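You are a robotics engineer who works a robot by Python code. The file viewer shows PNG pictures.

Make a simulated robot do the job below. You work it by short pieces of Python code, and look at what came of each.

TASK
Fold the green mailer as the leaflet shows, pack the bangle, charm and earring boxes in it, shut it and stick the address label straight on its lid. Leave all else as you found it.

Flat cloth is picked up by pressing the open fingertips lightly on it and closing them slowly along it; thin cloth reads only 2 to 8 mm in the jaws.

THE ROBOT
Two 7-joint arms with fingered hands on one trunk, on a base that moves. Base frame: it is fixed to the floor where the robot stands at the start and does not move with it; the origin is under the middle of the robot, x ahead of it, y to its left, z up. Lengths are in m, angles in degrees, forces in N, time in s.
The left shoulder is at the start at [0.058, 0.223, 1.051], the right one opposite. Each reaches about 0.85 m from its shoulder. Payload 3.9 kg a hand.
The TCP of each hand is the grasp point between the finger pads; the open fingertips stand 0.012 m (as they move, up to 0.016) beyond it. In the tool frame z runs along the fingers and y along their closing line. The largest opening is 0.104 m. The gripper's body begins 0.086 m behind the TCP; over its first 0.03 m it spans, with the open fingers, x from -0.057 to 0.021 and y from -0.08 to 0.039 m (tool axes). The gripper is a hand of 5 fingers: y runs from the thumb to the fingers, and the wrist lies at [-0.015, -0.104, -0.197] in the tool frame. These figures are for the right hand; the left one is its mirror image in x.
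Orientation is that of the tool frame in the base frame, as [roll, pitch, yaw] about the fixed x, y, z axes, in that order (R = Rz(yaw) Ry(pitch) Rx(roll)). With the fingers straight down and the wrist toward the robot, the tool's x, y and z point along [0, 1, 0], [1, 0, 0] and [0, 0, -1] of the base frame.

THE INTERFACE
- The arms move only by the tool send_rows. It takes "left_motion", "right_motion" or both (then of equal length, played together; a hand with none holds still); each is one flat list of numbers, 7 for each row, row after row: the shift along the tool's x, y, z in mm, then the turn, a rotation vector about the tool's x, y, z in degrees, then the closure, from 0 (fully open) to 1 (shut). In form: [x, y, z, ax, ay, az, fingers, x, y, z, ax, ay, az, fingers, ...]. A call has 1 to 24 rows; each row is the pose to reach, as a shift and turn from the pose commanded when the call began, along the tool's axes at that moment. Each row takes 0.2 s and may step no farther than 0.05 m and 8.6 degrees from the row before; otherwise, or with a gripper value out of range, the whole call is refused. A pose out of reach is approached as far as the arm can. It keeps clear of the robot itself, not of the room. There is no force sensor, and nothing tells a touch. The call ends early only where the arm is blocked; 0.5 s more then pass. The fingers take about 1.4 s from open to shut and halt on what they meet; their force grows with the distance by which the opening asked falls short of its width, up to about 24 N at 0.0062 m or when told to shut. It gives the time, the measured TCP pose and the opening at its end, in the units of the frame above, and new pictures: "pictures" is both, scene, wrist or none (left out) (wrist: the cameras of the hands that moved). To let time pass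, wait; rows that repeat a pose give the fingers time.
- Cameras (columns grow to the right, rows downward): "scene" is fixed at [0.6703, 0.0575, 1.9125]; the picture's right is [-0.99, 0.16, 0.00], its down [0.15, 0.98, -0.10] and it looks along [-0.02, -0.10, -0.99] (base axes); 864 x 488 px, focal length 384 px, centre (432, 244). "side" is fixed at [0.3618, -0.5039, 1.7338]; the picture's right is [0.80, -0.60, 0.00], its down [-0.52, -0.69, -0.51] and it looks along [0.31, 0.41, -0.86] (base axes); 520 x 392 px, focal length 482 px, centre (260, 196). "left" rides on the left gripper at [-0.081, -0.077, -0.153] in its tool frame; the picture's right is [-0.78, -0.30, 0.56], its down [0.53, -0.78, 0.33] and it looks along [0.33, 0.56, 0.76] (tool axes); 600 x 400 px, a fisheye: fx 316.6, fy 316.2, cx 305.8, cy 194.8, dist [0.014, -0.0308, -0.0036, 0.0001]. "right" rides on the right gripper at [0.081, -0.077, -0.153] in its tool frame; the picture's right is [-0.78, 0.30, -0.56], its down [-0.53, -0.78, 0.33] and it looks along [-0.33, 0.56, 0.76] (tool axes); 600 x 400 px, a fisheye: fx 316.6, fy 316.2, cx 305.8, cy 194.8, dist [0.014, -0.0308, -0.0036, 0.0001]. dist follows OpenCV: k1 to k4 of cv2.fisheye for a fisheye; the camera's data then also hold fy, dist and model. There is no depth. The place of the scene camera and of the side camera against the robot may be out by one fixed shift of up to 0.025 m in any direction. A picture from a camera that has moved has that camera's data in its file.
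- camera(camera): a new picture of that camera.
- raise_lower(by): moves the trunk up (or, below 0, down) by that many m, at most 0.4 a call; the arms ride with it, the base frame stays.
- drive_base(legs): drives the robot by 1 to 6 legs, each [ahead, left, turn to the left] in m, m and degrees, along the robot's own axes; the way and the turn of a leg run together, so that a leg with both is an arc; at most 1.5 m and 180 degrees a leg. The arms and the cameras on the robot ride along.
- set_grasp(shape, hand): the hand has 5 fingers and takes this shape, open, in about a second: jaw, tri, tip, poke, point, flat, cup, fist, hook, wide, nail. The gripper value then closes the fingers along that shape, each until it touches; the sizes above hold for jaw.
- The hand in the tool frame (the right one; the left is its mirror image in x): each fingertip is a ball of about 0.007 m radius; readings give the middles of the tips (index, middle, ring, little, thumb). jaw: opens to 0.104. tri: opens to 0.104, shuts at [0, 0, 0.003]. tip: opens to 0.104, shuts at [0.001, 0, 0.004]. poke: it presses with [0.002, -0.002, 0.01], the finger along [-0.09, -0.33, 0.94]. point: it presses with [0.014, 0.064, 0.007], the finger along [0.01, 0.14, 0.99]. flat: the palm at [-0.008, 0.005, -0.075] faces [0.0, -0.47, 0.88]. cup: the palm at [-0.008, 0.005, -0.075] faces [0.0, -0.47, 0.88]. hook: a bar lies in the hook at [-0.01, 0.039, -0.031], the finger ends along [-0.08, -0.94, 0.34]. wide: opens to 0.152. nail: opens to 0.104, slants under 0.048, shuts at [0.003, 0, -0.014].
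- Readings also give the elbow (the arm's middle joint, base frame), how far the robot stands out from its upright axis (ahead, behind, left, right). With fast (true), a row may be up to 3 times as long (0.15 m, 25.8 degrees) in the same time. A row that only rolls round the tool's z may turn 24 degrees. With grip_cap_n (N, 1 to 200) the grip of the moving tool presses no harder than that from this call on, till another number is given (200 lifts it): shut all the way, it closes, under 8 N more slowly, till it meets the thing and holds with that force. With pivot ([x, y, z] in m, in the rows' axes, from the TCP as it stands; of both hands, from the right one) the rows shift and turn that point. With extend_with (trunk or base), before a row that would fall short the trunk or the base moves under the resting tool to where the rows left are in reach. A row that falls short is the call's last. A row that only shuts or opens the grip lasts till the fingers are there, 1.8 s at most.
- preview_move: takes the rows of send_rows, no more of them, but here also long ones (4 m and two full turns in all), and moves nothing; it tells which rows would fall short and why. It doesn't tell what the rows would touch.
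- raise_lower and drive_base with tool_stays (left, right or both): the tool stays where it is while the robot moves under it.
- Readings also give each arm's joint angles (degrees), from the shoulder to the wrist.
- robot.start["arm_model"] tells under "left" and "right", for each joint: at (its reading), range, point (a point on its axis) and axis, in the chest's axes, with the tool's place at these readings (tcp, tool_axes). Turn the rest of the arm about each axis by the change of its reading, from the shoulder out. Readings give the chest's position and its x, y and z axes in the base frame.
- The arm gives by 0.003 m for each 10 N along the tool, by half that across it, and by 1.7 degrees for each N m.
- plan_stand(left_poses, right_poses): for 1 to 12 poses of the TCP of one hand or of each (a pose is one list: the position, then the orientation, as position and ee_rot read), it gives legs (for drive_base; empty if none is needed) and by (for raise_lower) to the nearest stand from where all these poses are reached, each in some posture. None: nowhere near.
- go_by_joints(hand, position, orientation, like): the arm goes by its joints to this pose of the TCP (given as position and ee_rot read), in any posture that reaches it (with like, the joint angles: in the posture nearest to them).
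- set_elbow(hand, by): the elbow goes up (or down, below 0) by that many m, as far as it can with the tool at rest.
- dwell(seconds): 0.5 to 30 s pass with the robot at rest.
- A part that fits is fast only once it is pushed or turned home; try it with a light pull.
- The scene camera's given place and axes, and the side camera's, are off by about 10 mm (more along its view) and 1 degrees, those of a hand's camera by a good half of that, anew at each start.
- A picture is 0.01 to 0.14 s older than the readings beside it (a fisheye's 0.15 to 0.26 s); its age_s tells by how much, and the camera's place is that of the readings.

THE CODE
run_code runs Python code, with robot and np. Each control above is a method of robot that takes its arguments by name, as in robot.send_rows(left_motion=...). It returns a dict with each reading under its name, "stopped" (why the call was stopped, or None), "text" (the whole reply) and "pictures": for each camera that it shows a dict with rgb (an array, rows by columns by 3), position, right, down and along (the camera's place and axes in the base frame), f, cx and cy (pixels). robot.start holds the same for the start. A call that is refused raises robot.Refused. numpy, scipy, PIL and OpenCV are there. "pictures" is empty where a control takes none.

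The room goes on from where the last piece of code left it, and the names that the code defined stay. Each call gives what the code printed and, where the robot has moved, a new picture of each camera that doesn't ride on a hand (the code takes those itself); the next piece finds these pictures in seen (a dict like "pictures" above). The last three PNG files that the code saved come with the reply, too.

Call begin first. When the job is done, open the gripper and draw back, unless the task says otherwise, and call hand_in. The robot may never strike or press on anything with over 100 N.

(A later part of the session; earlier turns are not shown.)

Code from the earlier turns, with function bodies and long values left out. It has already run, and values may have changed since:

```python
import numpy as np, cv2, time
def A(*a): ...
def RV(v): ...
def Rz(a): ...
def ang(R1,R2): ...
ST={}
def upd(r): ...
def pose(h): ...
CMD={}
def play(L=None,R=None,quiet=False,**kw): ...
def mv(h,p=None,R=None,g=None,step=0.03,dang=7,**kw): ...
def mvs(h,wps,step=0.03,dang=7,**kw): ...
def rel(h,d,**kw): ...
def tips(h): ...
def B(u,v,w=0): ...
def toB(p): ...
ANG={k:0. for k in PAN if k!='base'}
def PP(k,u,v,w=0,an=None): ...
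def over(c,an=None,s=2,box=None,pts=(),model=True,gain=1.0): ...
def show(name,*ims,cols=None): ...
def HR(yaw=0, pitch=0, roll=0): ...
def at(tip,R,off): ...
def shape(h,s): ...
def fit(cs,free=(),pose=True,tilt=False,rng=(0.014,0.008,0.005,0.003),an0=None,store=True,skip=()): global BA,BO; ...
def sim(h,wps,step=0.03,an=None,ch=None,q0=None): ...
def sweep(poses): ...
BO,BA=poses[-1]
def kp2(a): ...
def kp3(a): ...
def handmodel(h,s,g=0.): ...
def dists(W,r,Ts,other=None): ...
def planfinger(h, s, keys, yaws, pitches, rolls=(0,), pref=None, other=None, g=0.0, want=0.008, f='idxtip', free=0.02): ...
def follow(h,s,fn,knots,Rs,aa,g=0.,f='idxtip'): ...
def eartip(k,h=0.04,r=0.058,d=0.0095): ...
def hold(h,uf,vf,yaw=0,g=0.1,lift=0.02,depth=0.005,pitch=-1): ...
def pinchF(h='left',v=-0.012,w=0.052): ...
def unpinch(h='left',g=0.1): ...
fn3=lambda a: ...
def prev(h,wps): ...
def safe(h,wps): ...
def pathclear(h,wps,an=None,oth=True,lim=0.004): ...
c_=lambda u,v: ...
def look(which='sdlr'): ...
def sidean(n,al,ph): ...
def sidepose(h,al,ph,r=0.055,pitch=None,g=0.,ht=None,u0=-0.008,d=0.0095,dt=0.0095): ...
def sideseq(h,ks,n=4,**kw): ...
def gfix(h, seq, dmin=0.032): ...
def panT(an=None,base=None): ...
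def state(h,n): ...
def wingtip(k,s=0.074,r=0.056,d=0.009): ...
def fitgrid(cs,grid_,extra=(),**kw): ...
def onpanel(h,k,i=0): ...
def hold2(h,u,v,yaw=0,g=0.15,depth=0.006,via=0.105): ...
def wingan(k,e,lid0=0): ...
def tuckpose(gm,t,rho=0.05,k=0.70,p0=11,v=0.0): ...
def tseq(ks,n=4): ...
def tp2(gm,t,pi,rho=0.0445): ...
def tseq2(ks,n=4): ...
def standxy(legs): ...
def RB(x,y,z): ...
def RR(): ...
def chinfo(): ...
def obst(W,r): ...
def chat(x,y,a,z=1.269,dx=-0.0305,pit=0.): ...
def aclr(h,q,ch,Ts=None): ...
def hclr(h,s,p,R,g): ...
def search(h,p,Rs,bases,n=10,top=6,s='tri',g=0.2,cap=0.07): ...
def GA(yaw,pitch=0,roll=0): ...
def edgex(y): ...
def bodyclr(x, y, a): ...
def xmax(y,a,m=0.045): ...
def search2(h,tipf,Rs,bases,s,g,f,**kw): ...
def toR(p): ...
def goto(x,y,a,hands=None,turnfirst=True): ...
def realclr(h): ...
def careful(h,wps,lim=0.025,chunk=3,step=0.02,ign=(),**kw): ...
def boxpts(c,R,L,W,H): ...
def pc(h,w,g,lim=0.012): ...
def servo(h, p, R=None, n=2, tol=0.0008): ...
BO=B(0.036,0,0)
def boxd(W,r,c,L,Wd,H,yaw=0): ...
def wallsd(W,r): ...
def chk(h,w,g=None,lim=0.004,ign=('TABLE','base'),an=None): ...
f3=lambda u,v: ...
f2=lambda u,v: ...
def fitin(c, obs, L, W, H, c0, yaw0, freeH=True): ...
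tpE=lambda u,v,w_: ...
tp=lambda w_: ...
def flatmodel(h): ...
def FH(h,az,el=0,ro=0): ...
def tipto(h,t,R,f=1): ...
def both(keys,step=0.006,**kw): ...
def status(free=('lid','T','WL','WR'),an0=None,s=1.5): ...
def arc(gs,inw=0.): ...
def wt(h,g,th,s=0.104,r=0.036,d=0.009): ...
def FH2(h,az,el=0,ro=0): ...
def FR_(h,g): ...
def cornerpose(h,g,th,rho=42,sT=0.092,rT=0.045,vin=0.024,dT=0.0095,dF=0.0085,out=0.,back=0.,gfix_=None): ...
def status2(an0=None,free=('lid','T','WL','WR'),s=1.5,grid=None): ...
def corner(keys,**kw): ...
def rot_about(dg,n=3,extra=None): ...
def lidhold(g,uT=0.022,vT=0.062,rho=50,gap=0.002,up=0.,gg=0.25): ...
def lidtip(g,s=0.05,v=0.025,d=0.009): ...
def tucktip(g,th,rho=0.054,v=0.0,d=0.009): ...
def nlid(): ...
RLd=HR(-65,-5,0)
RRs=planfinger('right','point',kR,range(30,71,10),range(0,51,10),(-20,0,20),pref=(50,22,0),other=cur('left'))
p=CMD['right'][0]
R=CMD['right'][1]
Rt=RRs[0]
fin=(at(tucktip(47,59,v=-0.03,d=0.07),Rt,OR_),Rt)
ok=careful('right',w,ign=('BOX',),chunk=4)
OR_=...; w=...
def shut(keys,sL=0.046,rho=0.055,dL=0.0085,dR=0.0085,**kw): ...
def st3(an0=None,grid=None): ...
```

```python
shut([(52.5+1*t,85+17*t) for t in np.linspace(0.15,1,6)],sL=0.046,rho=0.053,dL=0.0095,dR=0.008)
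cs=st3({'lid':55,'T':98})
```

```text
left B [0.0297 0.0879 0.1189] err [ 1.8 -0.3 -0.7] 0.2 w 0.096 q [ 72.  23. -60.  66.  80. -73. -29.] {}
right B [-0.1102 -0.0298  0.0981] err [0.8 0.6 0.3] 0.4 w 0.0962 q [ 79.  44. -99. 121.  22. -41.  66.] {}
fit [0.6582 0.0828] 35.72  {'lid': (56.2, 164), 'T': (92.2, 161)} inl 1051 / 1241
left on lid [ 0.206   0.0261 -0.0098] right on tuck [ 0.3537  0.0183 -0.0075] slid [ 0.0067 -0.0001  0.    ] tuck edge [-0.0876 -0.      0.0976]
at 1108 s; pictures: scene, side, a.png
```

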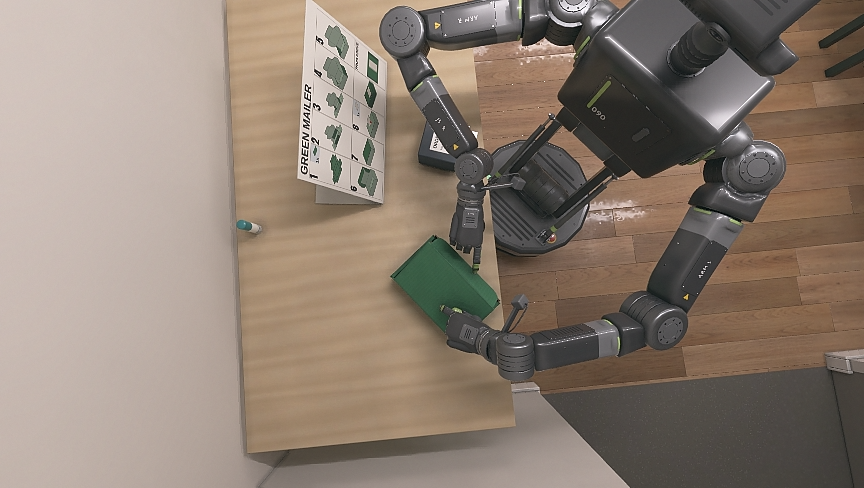

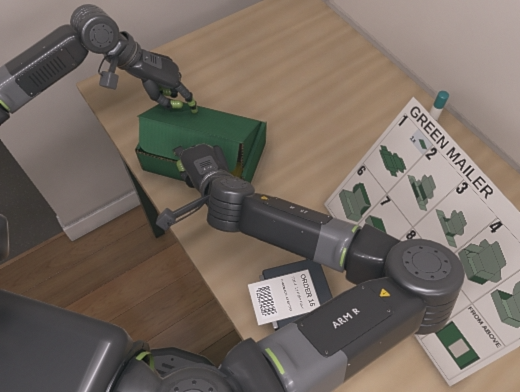

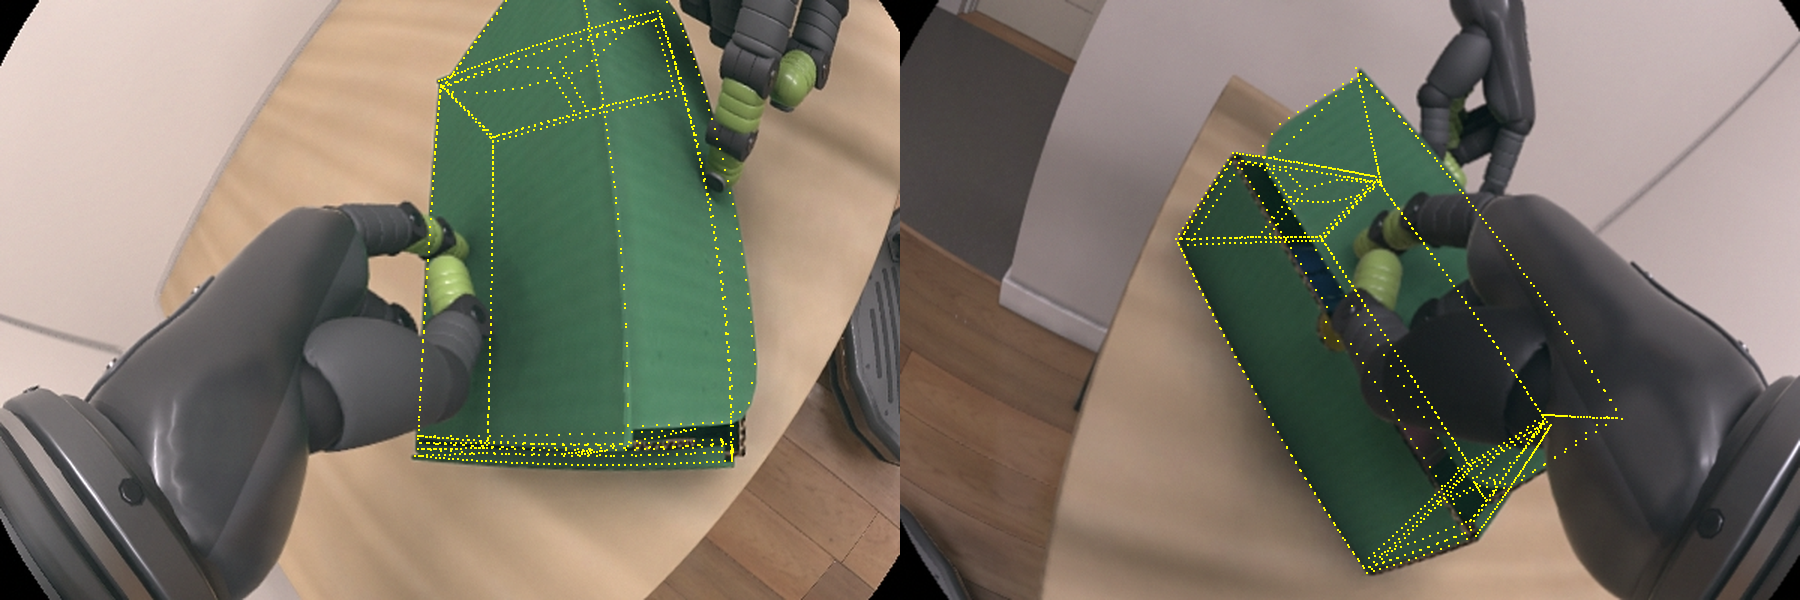

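```python
for s_ in(0.044,0.037,0.029):
    shut([(56.2,92.2)],sL=s_,rho=0.051,dL=0.009,dR=0.0075,quiet=True)
shut([(56.2,92+13*t) for t in np.linspace(0.2,1,5)],sL=0.029,rho=0.052,dL=0.0085,dR=0.0075)
cs=st3({'lid':57,'T':101})
```

```text
left B [0.0414 0.0882 0.1045] err [-0.1  0.2 -1.8] 0.3 w 0.0 q [ 73.  19. -60.  57.  80. -72. -34.] {}
right B [-0.1073 -0.0297  0.0888] err [ 1.9  2.3 -0.9] 0.4 w 0.0001 q [  79.   44. -100.  119.   22.  -40.   66.] {}
fit [0.6593 0.085 ] 35.29  {'lid': (58.3, 164), 'T': (100.3, 117)} inl 1006 / 1277
left on lid [ 0.1834  0.025  -0.0082] right on tuck [ 0.3514  0.0179 -0.0052] slid [0.0022 0.0011 0.    ] tuck edge [-0.0792  0.      0.0871]
at 1112 s; pictures: scene, side, a.png
```

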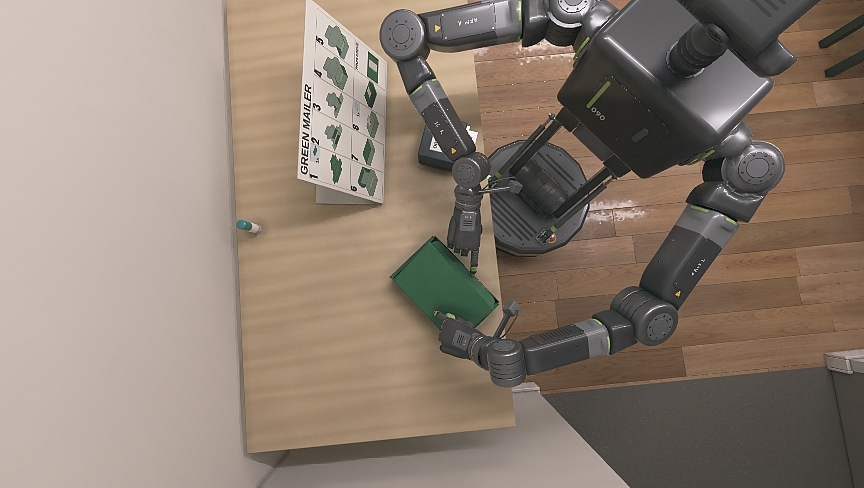

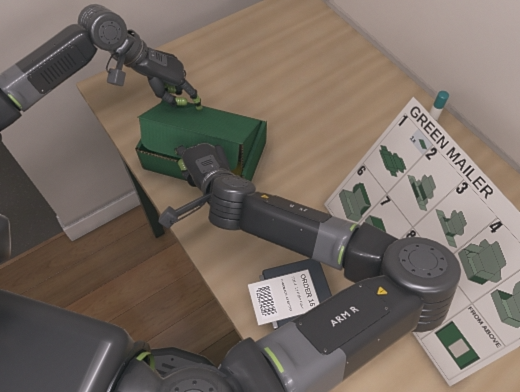

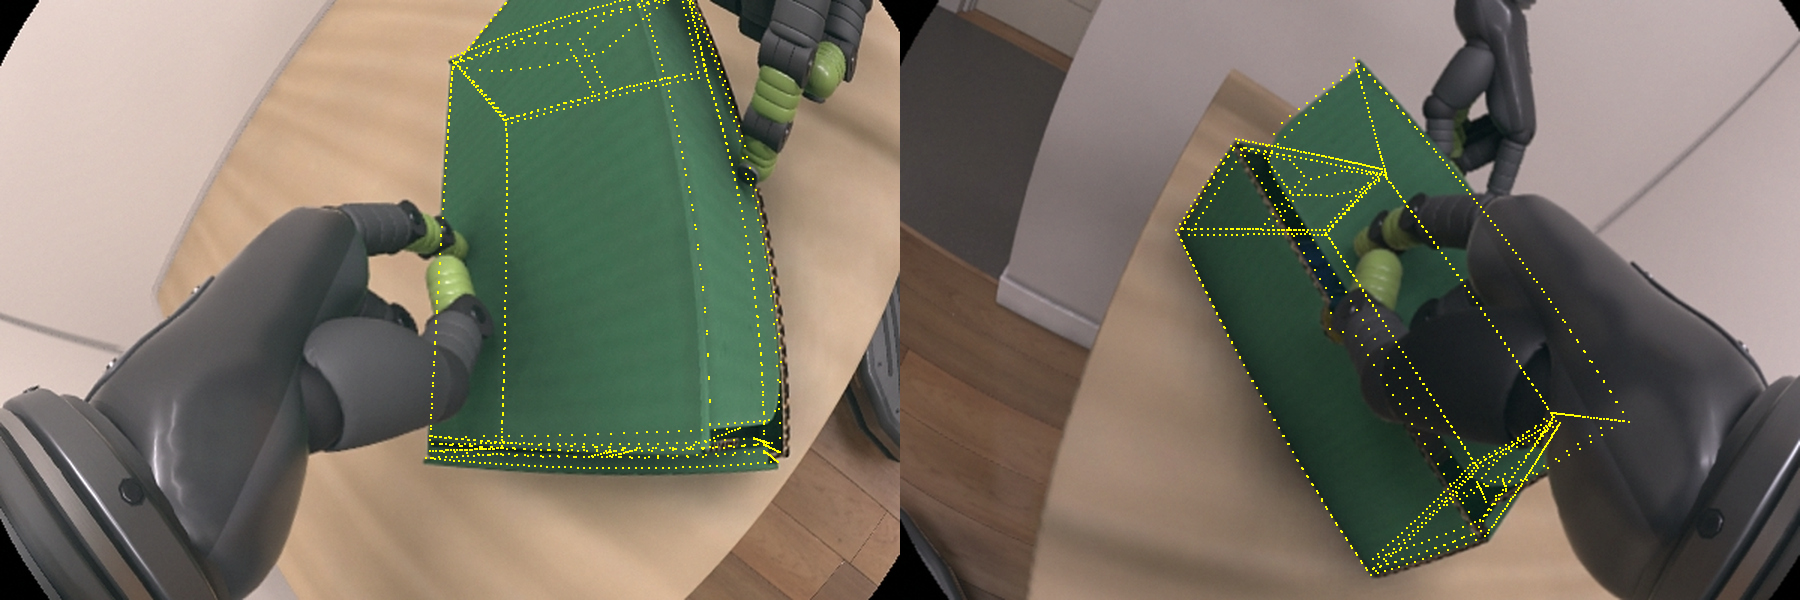

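```python
mv('right',CMD['right'][0]+Rz(BA)@A(0.005,0,0.0005),step=0.002,quiet=True)
cs=st3({'T':105})
show('b.png',over(cs[2],s=5,box=(420,100,560,330),gain=1.6,model=False),over(cs[3],s=5,box=(190,60,360,290),gain=1.6,model=False))
```

```text
fit [0.66   0.0854] 35.27  {'lid': (58.0, 157), 'T': (100.7, 122)} inl 1026 / 1285
left on lid [ 0.1845  0.025  -0.0076] right on tuck [ 0.3527  0.0162 -0.0037] slid [ 0.0008 -0.0001  0.    ] tuck edge [-0.0786 -0.      0.0877]
at 1113 s; pictures: scene, side, a.png, b.png
```

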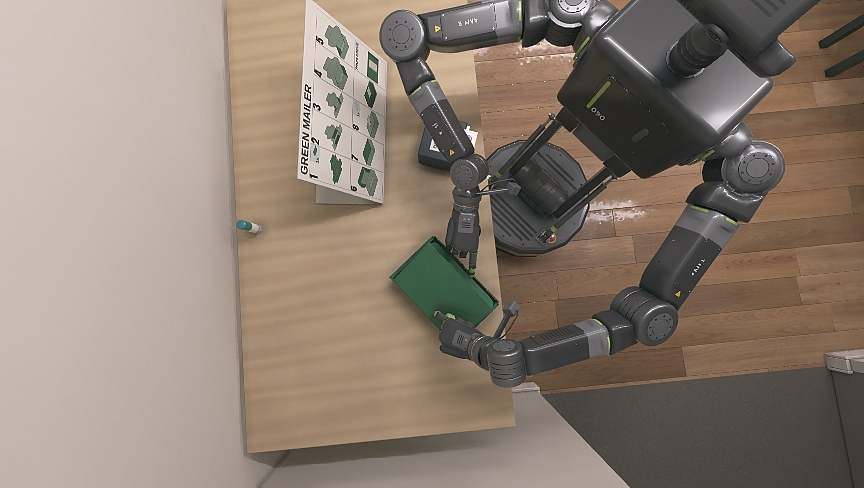

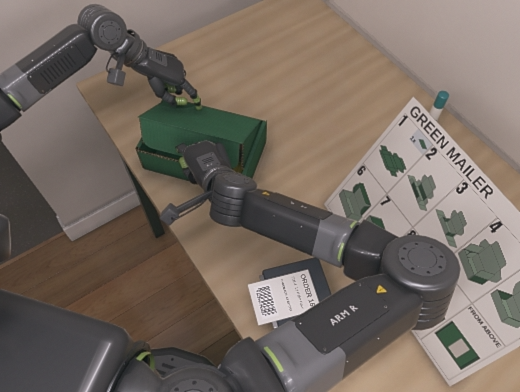

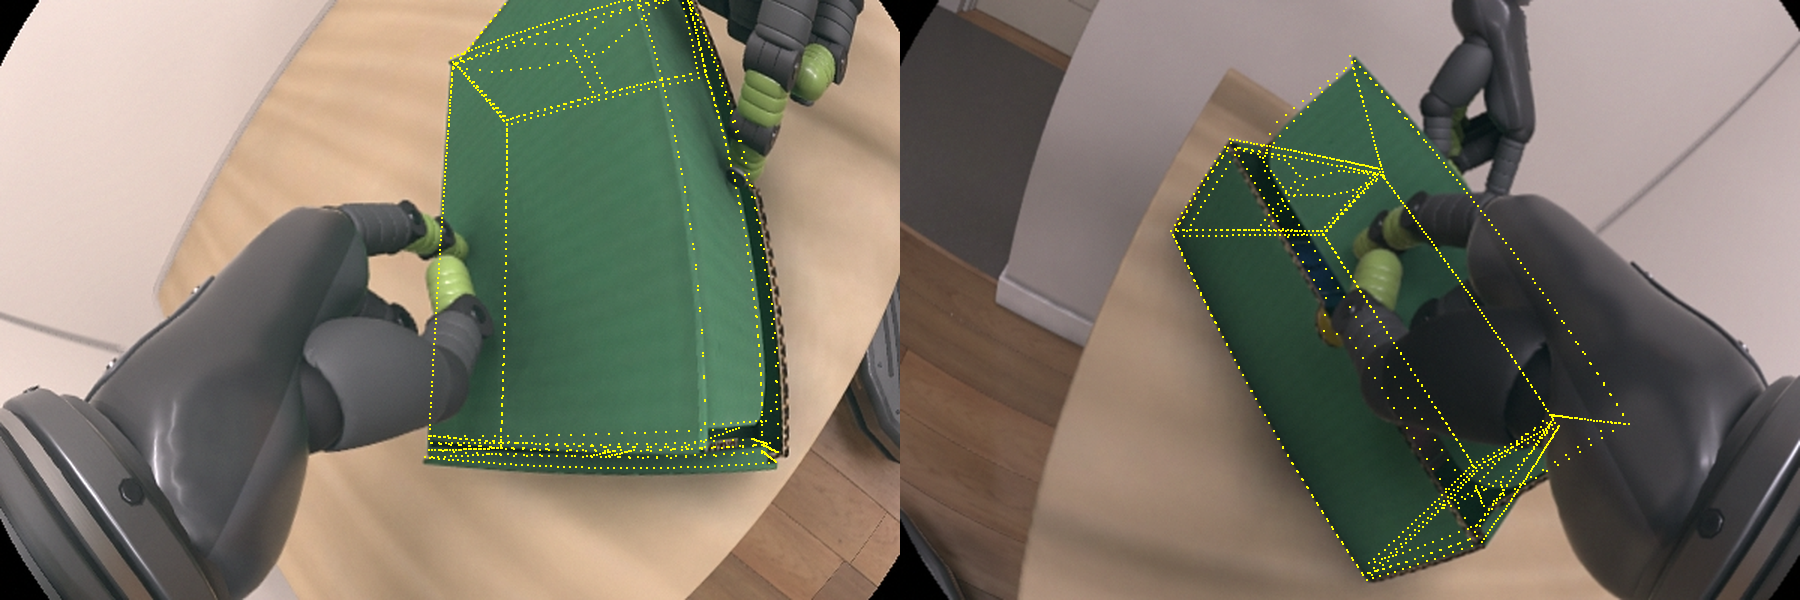

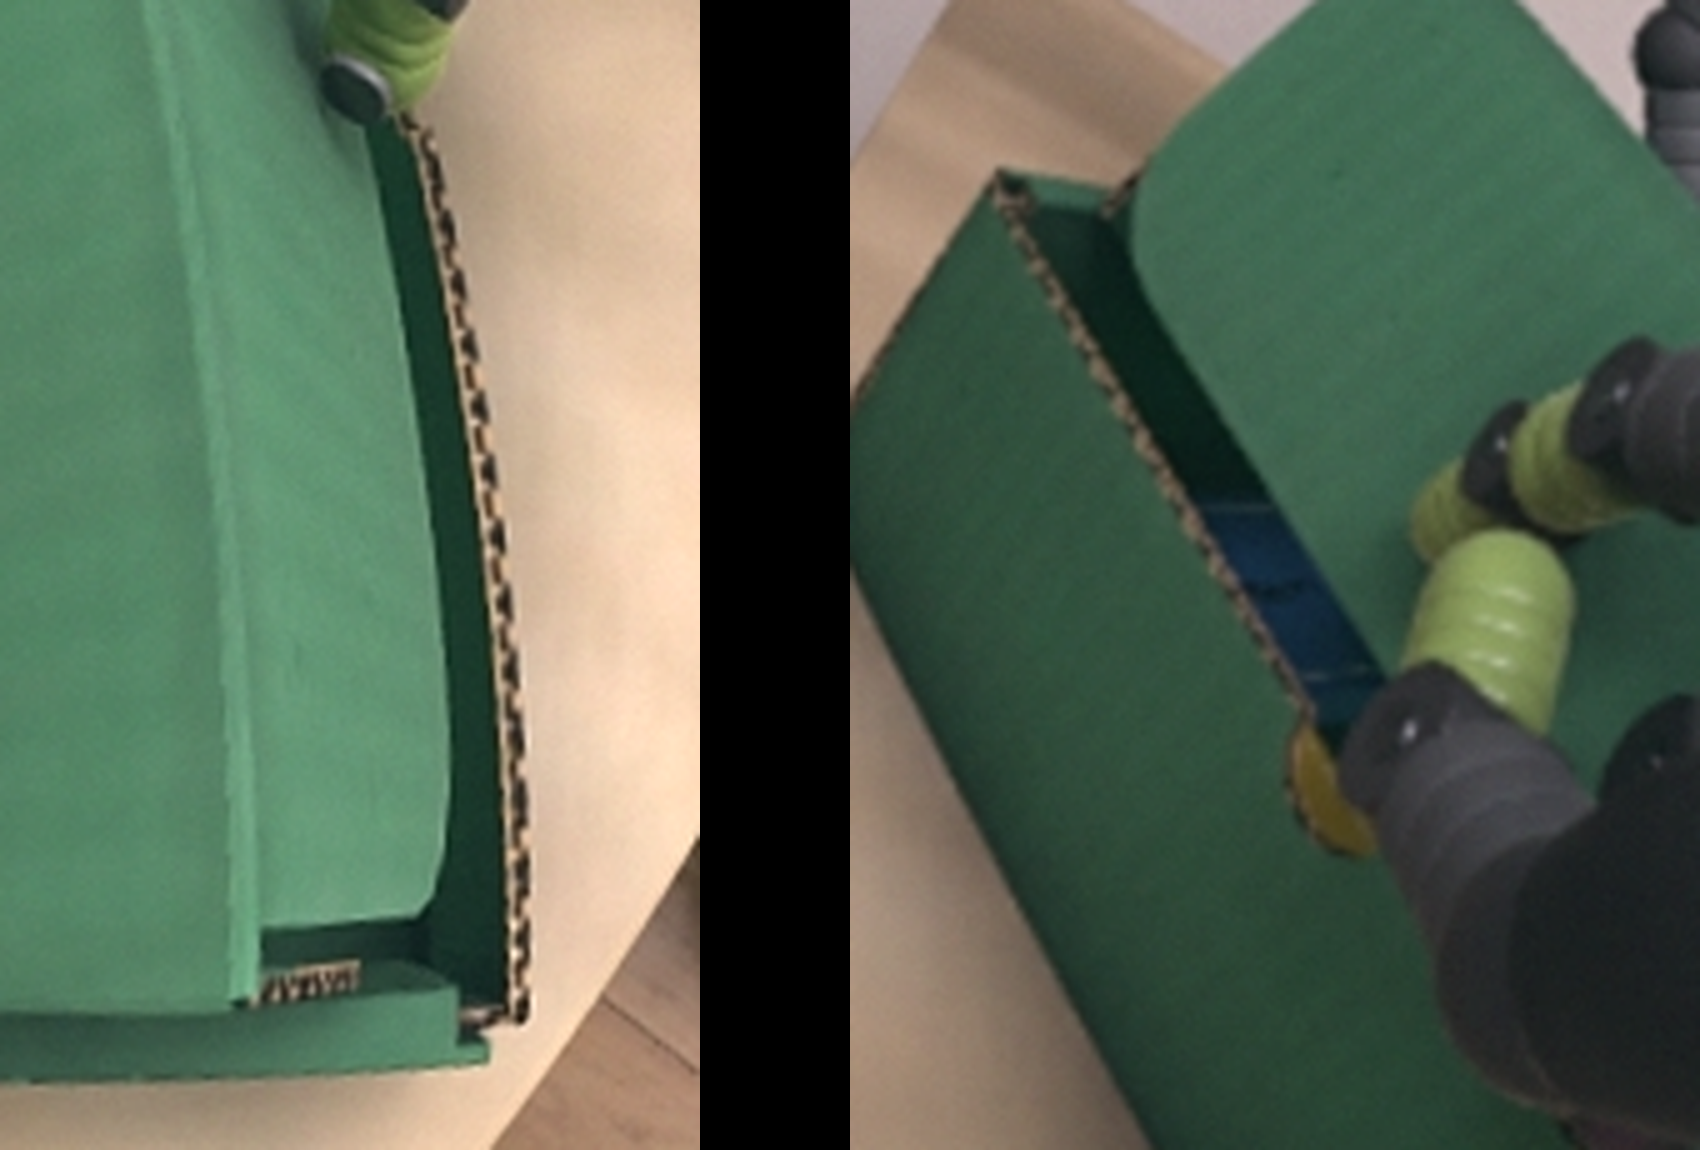

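```python
print(toB(tips('right')[0]),toB(tips('left')[0]))
HP=PP('lid',0.1543,0,0); HA=Rz(BA)@A(0,-1,0)
def tiparc(h,dg,n=4,extra=(0,0,0)):
    p,R=CMD[h]; t=tips(h)[0]
    return [(p+HP+RV(HA*dg*k)@(t-HP)-t+Rz(BA)@A(extra)*k,R,None) for k in np.arange(1,n+1)/n]
play(L=tiparc('left',7,4,(0,0,-0.0005)),R=tiparc('right',5,4))
cs=st3({'lid':63,'T':105}); print(toB(tips('right')[0]))
show('b.png',over(cs[2],s=5,box=(430,100,570,330),gain=1.6,model=False),over(cs[3],s=5,box=(190,50,360,280),gain=1.6,model=False))
```

```text
[-0.073   0.0162  0.1093] [0.0535 0.025  0.0996]
left B [0.0366 0.0863 0.1024] err [ 1.7  0.  -0.5] 0.6 w 0.0 q [ 72.  20. -60.  59.  80. -72. -33.] {}
right B [-0.1086 -0.0312  0.0772] err [0.6 1.8 0.1] 0.3 w 0.096 q [ 77.  43. -99. 118.  20. -39.  66.] {}
fit [0.6596 0.085 ] 35.29  {'lid': (62.7, 180), 'T': (100.4, 131)} inl 1069 / 1304
left on lid [ 0.1831  0.0241 -0.0081] right on tuck [ 0.3507  0.0178 -0.0023] slid [-0.0006 -0.      0.    ] tuck edge [-0.0794 -0.      0.0751]
[-0.0735  0.0178  0.0988]
at 1115 s; pictures: scene, side, a.png, b.png
```

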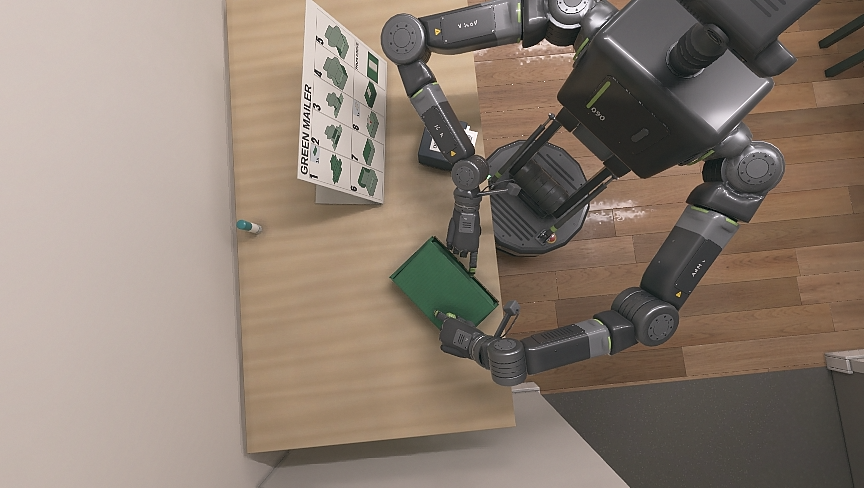

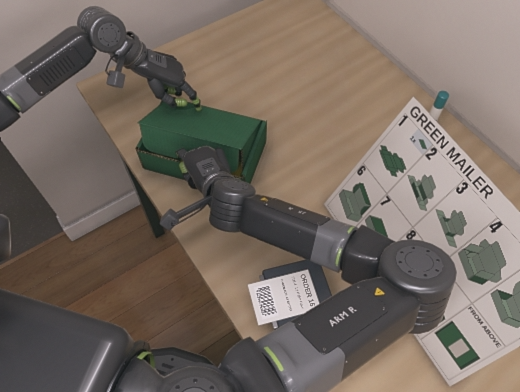

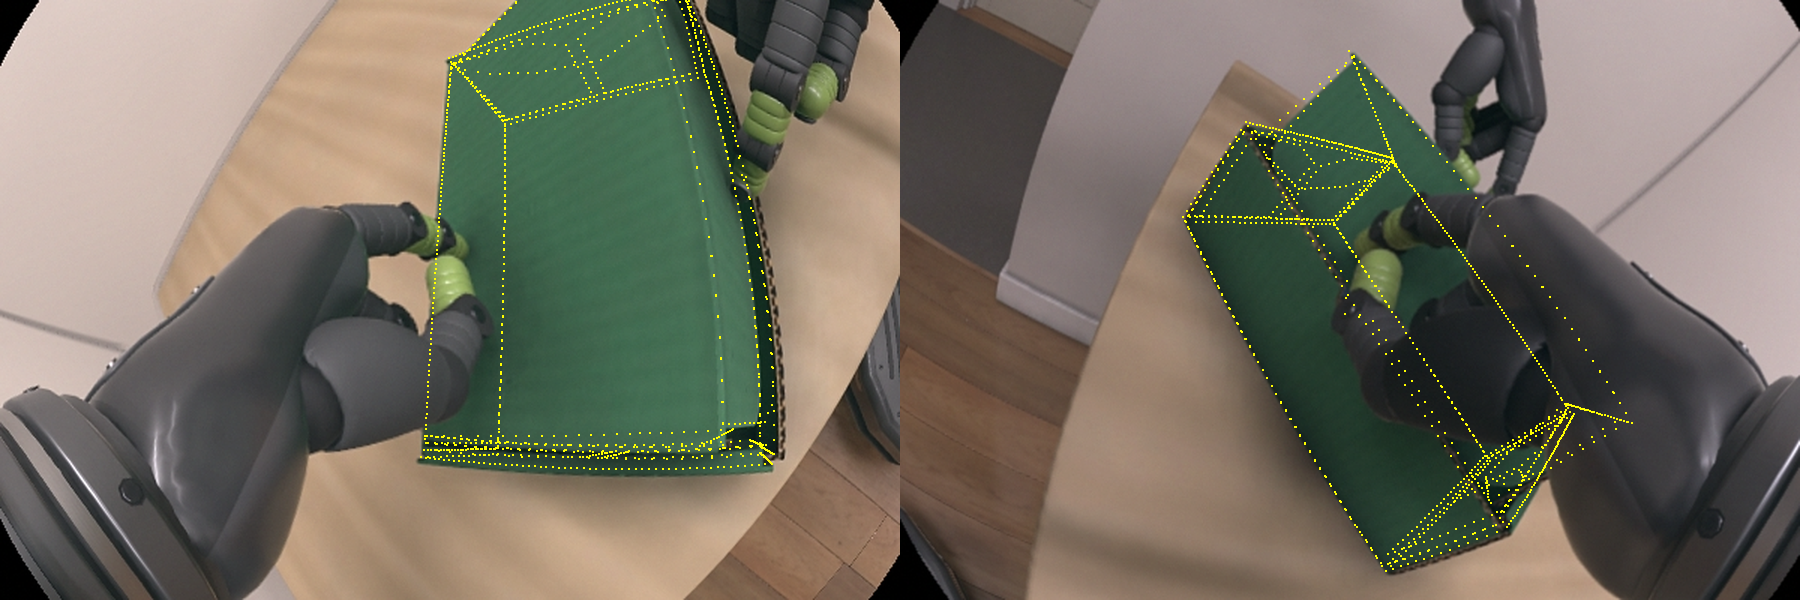

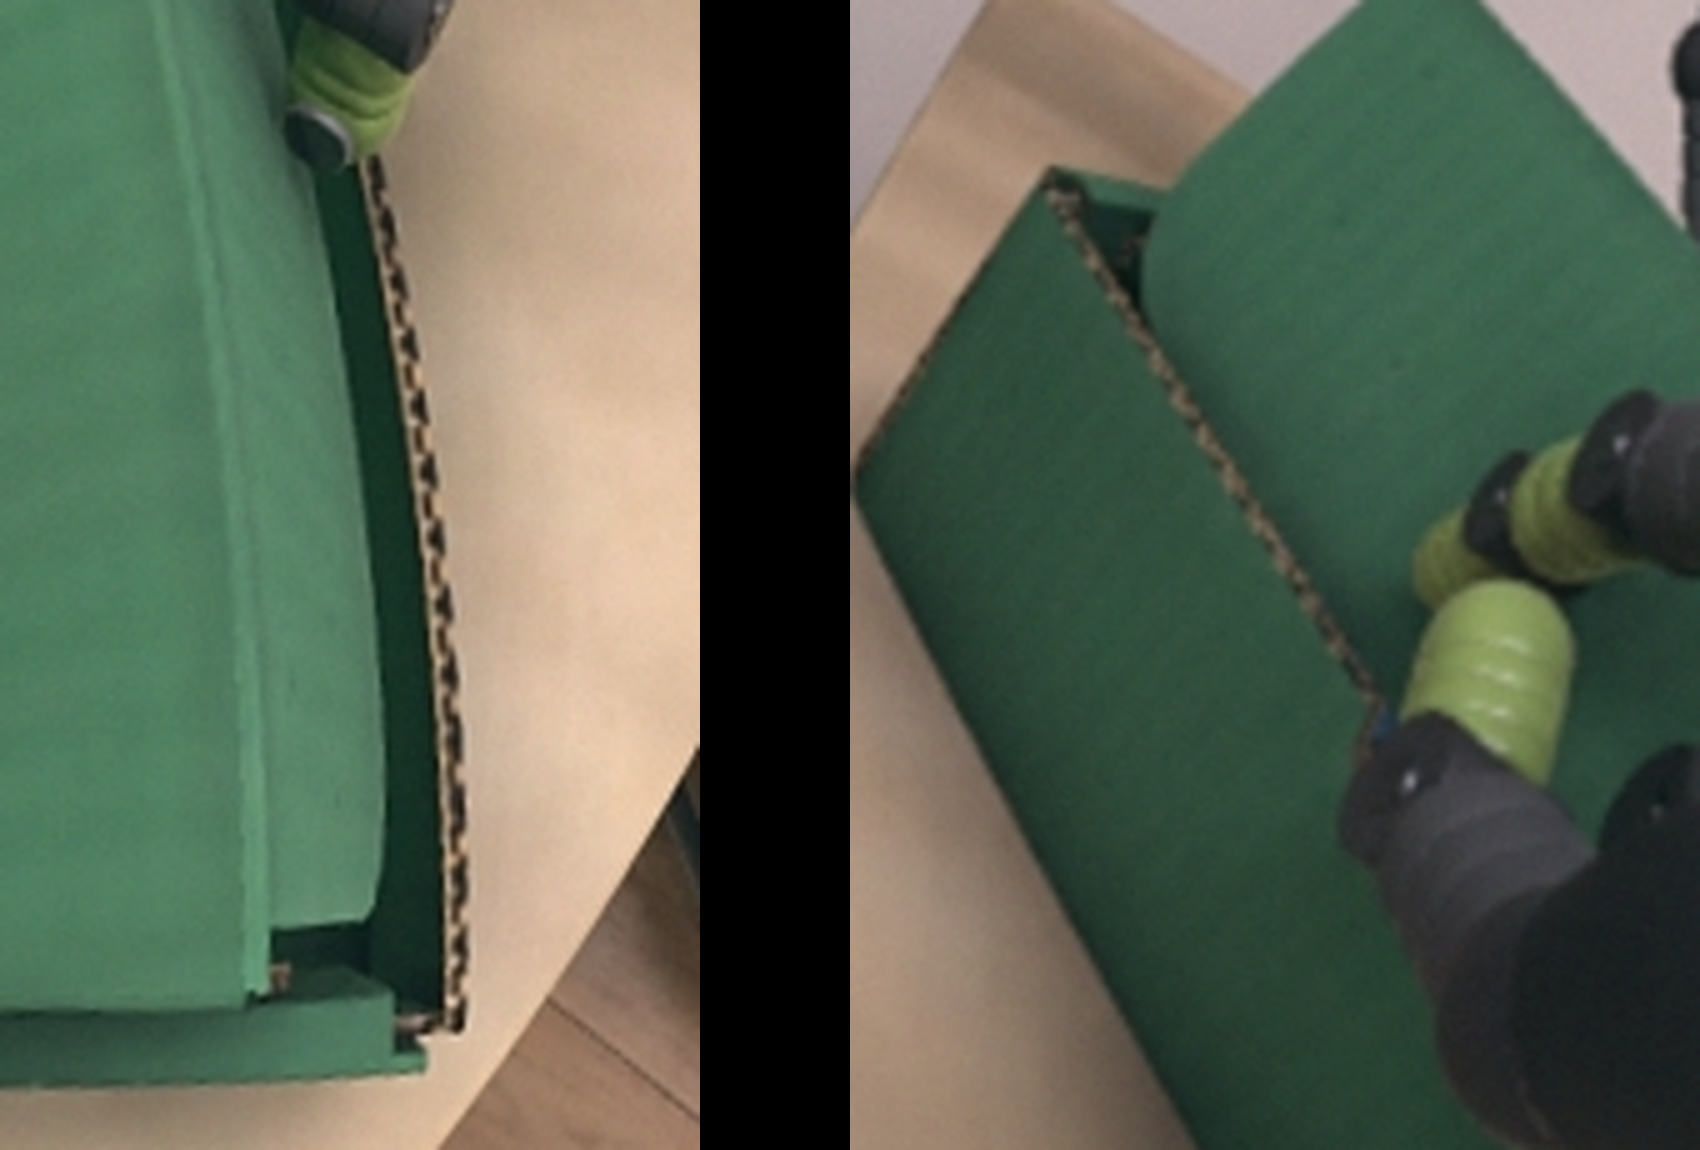

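```python
p,R=CMD['right']
play(L=tiparc('left',9,5,(0,0,-0.0005)),R=[(p+Rz(BA)@A(-0.003*k,0,-0.005*k),R,None) for k in np.arange(1,6)/5])
mvs('right',[(p+Rz(BA)@A(-0.015,0,-0.003),R),(p+Rz(BA)@A(-0.04,0,0.01),R)],step=0.004)
cs=st3({'lid':70,'T':100})
```

```text
left B [0.0365 0.0886 0.1004] err [2.2 3.2 1.8] 1.6 w 0.0961 q [ 72.  20. -60.  60.  79. -71. -32.] {}
right B [-0.1088 -0.031   0.0733] err [2.4 3.3 1.2] 0.3 w 0.096 q [ 76.  43. -99. 117.  19. -39.  66.] {}
right B [-0.1477 -0.0319  0.0878] err [1.3 1.5 0.7] 0.2 w 0.0 q [ 76.  45. -99. 126.  18. -46.  68.] {}
fit [0.6591 0.084 ] 35.69  {'lid': (66.6, 159), 'T': (99.3, 94)} inl 1039 / 1297
left on lid [ 0.1848  0.024  -0.008 ] right on tuck [ 0.3389  0.0176 -0.0418] slid [-0.001  -0.0005  0.    ] tuck edge [-0.0802 -0.      0.0652]
at 1120 s; pictures: scene, side, a.png
```

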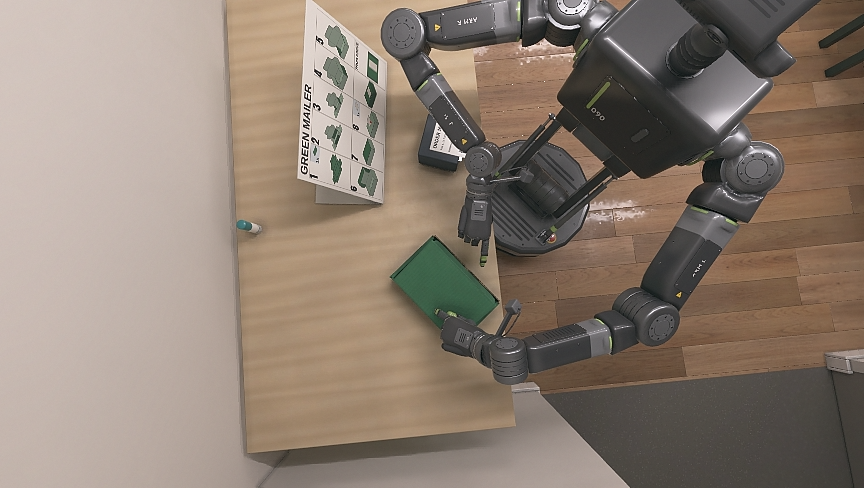

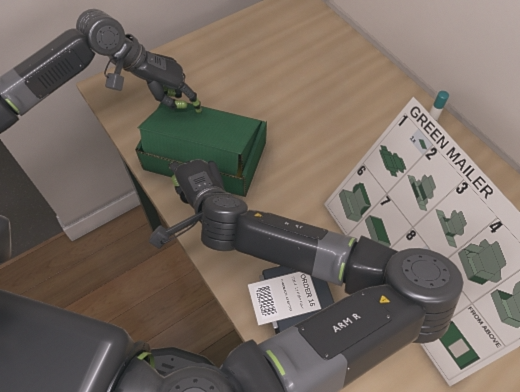

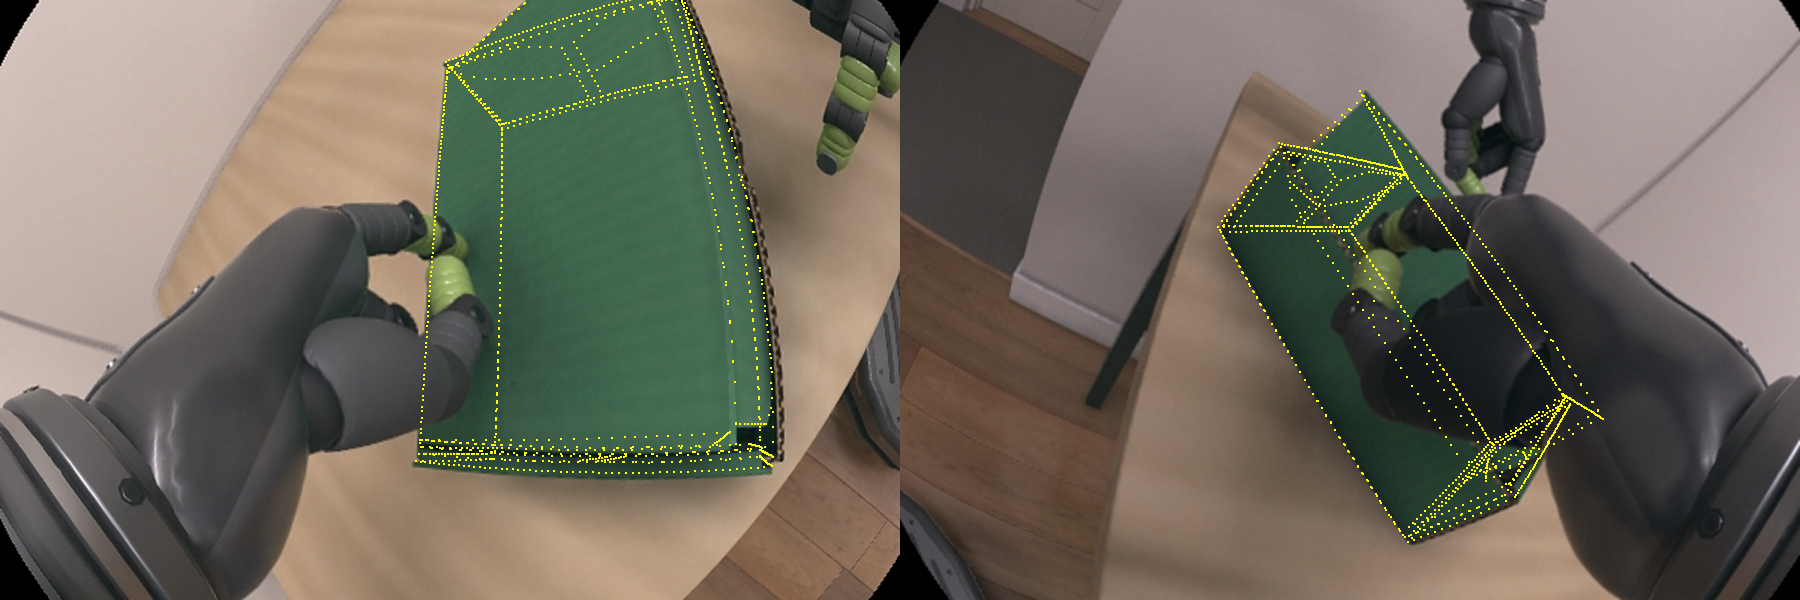

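```python
g=float(ANG['lid']); Rq=HR(35,5,0); oR=A(ST['right_fingertips'])[0]
lt=lambda g,d=0.009:lidtip(g,s=0.125,v=-0.01,d=d)
w=[(CMD['right'][0]+A(0,0,0.075),Rt),(at(lt(g,0.035),Rq,oR),Rq),(at(lt(g,0.016),Rq,oR),Rq)]
sim('right',w); chk('right',w,lim=0.004); careful('right',w,ign=('BOX',),chunk=6)
e=np.clip(CMD['right'][0]-pose('right')[0],-0.003,0.003)
mvs('right',[(at(lt(g),Rq,oR)+e,Rq),(at(lt(g+4),Rq,oR)+e,Rq)],step=0.004,quiet=True)
mv('left',CMD['left'][0]+A(0,0,0.03),step=0.01,quiet=True)
play(R=[(at(lt(x),Rq,oR)+e,Rq,None) for x in np.linspace(g+6,86,7)])
cs=st3({'lid':86,'T':92}); print(toB(tips('right')[0]))
```

```text
sim right err 0.0001 margin 14 {} q [  96.   39. -103.  110.   58.  -48.   51.] elbow [ 0.6693 -0.4164  1.2182]
right at [ 0.6295 -0.0048  0.9753] q [  96.   38. -103.  110.   57.  -48.   52.] elbow [0.6682, -0.415, 1.2187] {} chest z 1.2034
right B [-0.0906 -0.0574  0.0887] err [3.1 1.5 0.6] 0.4 w 0.0959 q [  89.   39. -104.  112.   47.  -48.   57.] {}
fit [0.6583 0.0834] 35.97  {'lid': (85.2, 256), 'T': (85.4, 167)} inl 1340 / 1574
left on lid [ 0.1809  0.0264 -0.0421] right on tuck [ 0.2933 -0.0099  0.0254] slid [-0.001  -0.0001  0.    ] tuck edge [-0.0853 -0.      0.0168]
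[-0.0468 -0.0099  0.0937]
at 1129 s; pictures: scene, side, a.png
```

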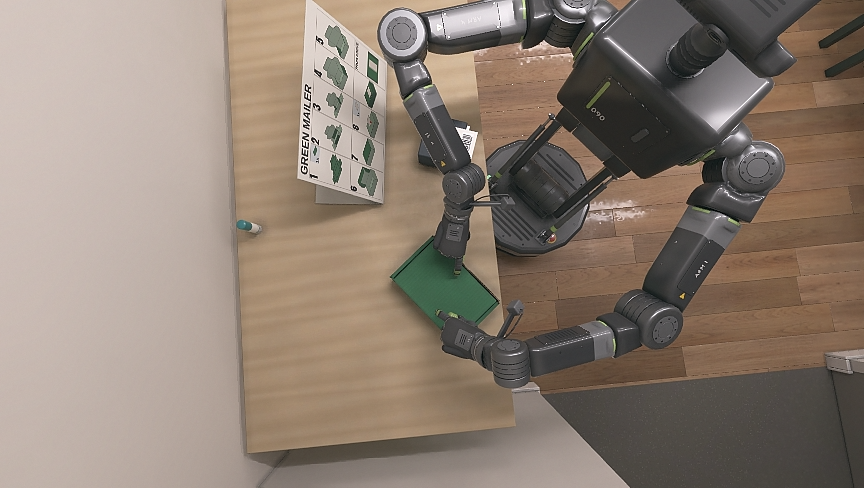

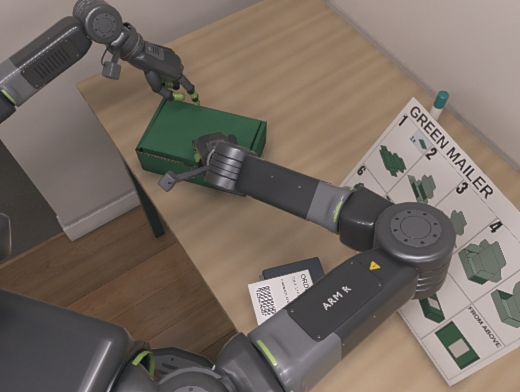

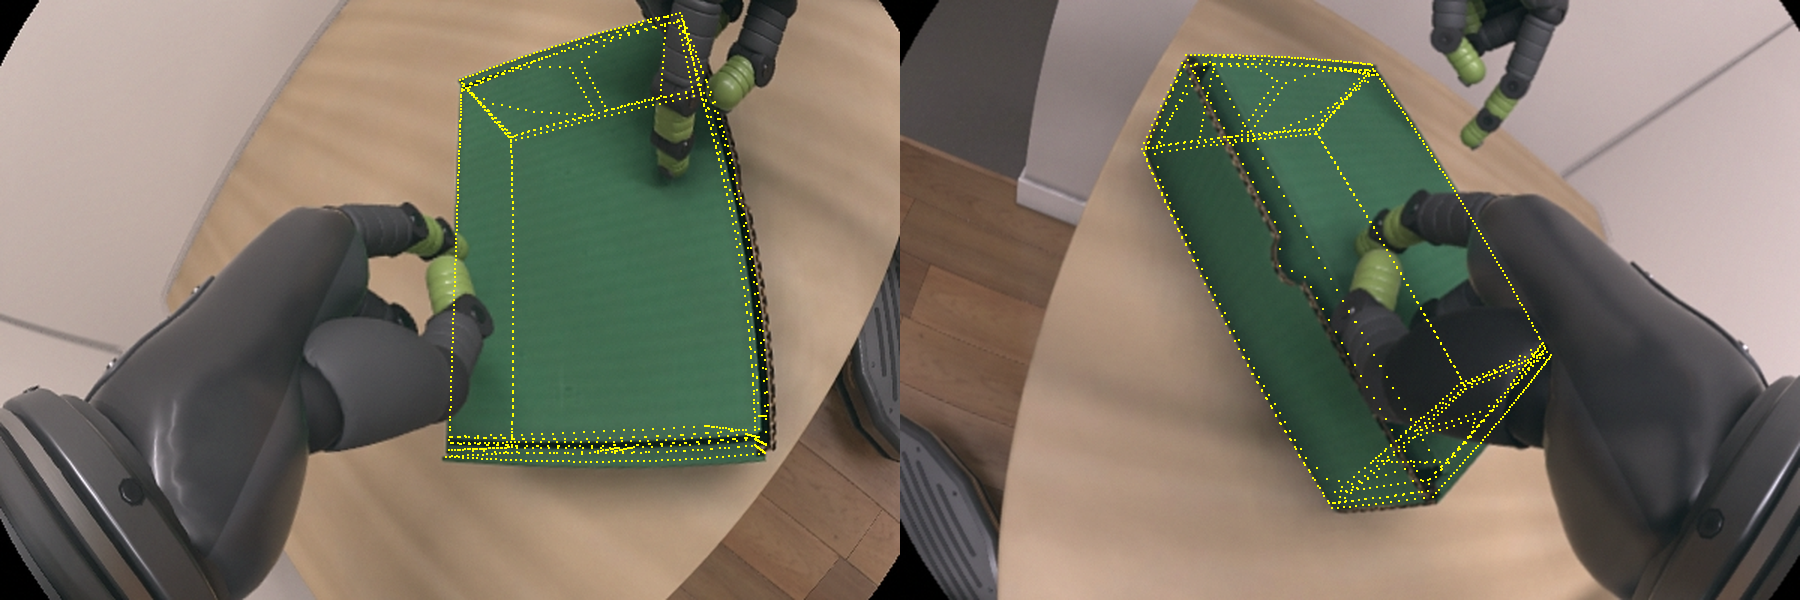

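```python
z0=pose('right')[0][2]-CMD['right'][0][2]
for i in range(9):
    rel('right',(0,0,-0.002),quiet=True); ez=pose('right')[0][2]-CMD['right'][0][2]-z0
    print(toB(tips('right')[0]).round(4),round(ez,4),round(ang(pose('right')[1],CMD['right'][1]),1))
    if ez>0.003: break
cs=st3({'lid':90,'T':90})
mv('right',CMD['right'][0]+A(0,0,0.04),step=0.008,quiet=True); upd(robot.dwell(seconds=2))
cs=st3({'lid':89,'T':90})
```

```text
[-0.0472 -0.0086  0.0907] -0.0011 0.4
[-0.0463 -0.0089  0.0885] -0.0013 0.4
[-0.0467 -0.0097  0.0869] -0.0012 0.4
[-0.0449 -0.0106  0.0874] -0.0004 0.3
[-0.0485 -0.009   0.0835] -0.0003 0.4
[-0.0468 -0.0102  0.0816] -0.0002 0.4
[-0.0481 -0.0095  0.0814] 0.0015 0.4
[-0.0467 -0.0093  0.0784] 0.0004 0.5
[-0.0469 -0.0093  0.0784] 0.002 0.8
fit [0.6583 0.0836] 35.91  {'lid': (90.9, 326), 'T': (86.5, 122)} inl 1549 / 1785
left on lid [ 0.1772  0.0262 -0.0447] right on tuck [ 0.2967 -0.0095  0.0261] slid [0.0001 0.0002 0.    ] tuck edge [-0.0771 -0.      0.001 ]
fit [0.6583 0.0833] 35.84  {'lid': (91.2, 332), 'T': (86.1, 150)} inl 1566 / 1807
left on lid [ 0.1764  0.0265 -0.0446] right on tuck [ 0.2607 -0.0081  0.0236] slid [-0.0002 -0.0002  0.    ] tuck edge [-0.0772 -0.      0.0003]
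at 1139 s; pictures: scene, side, a.png
```

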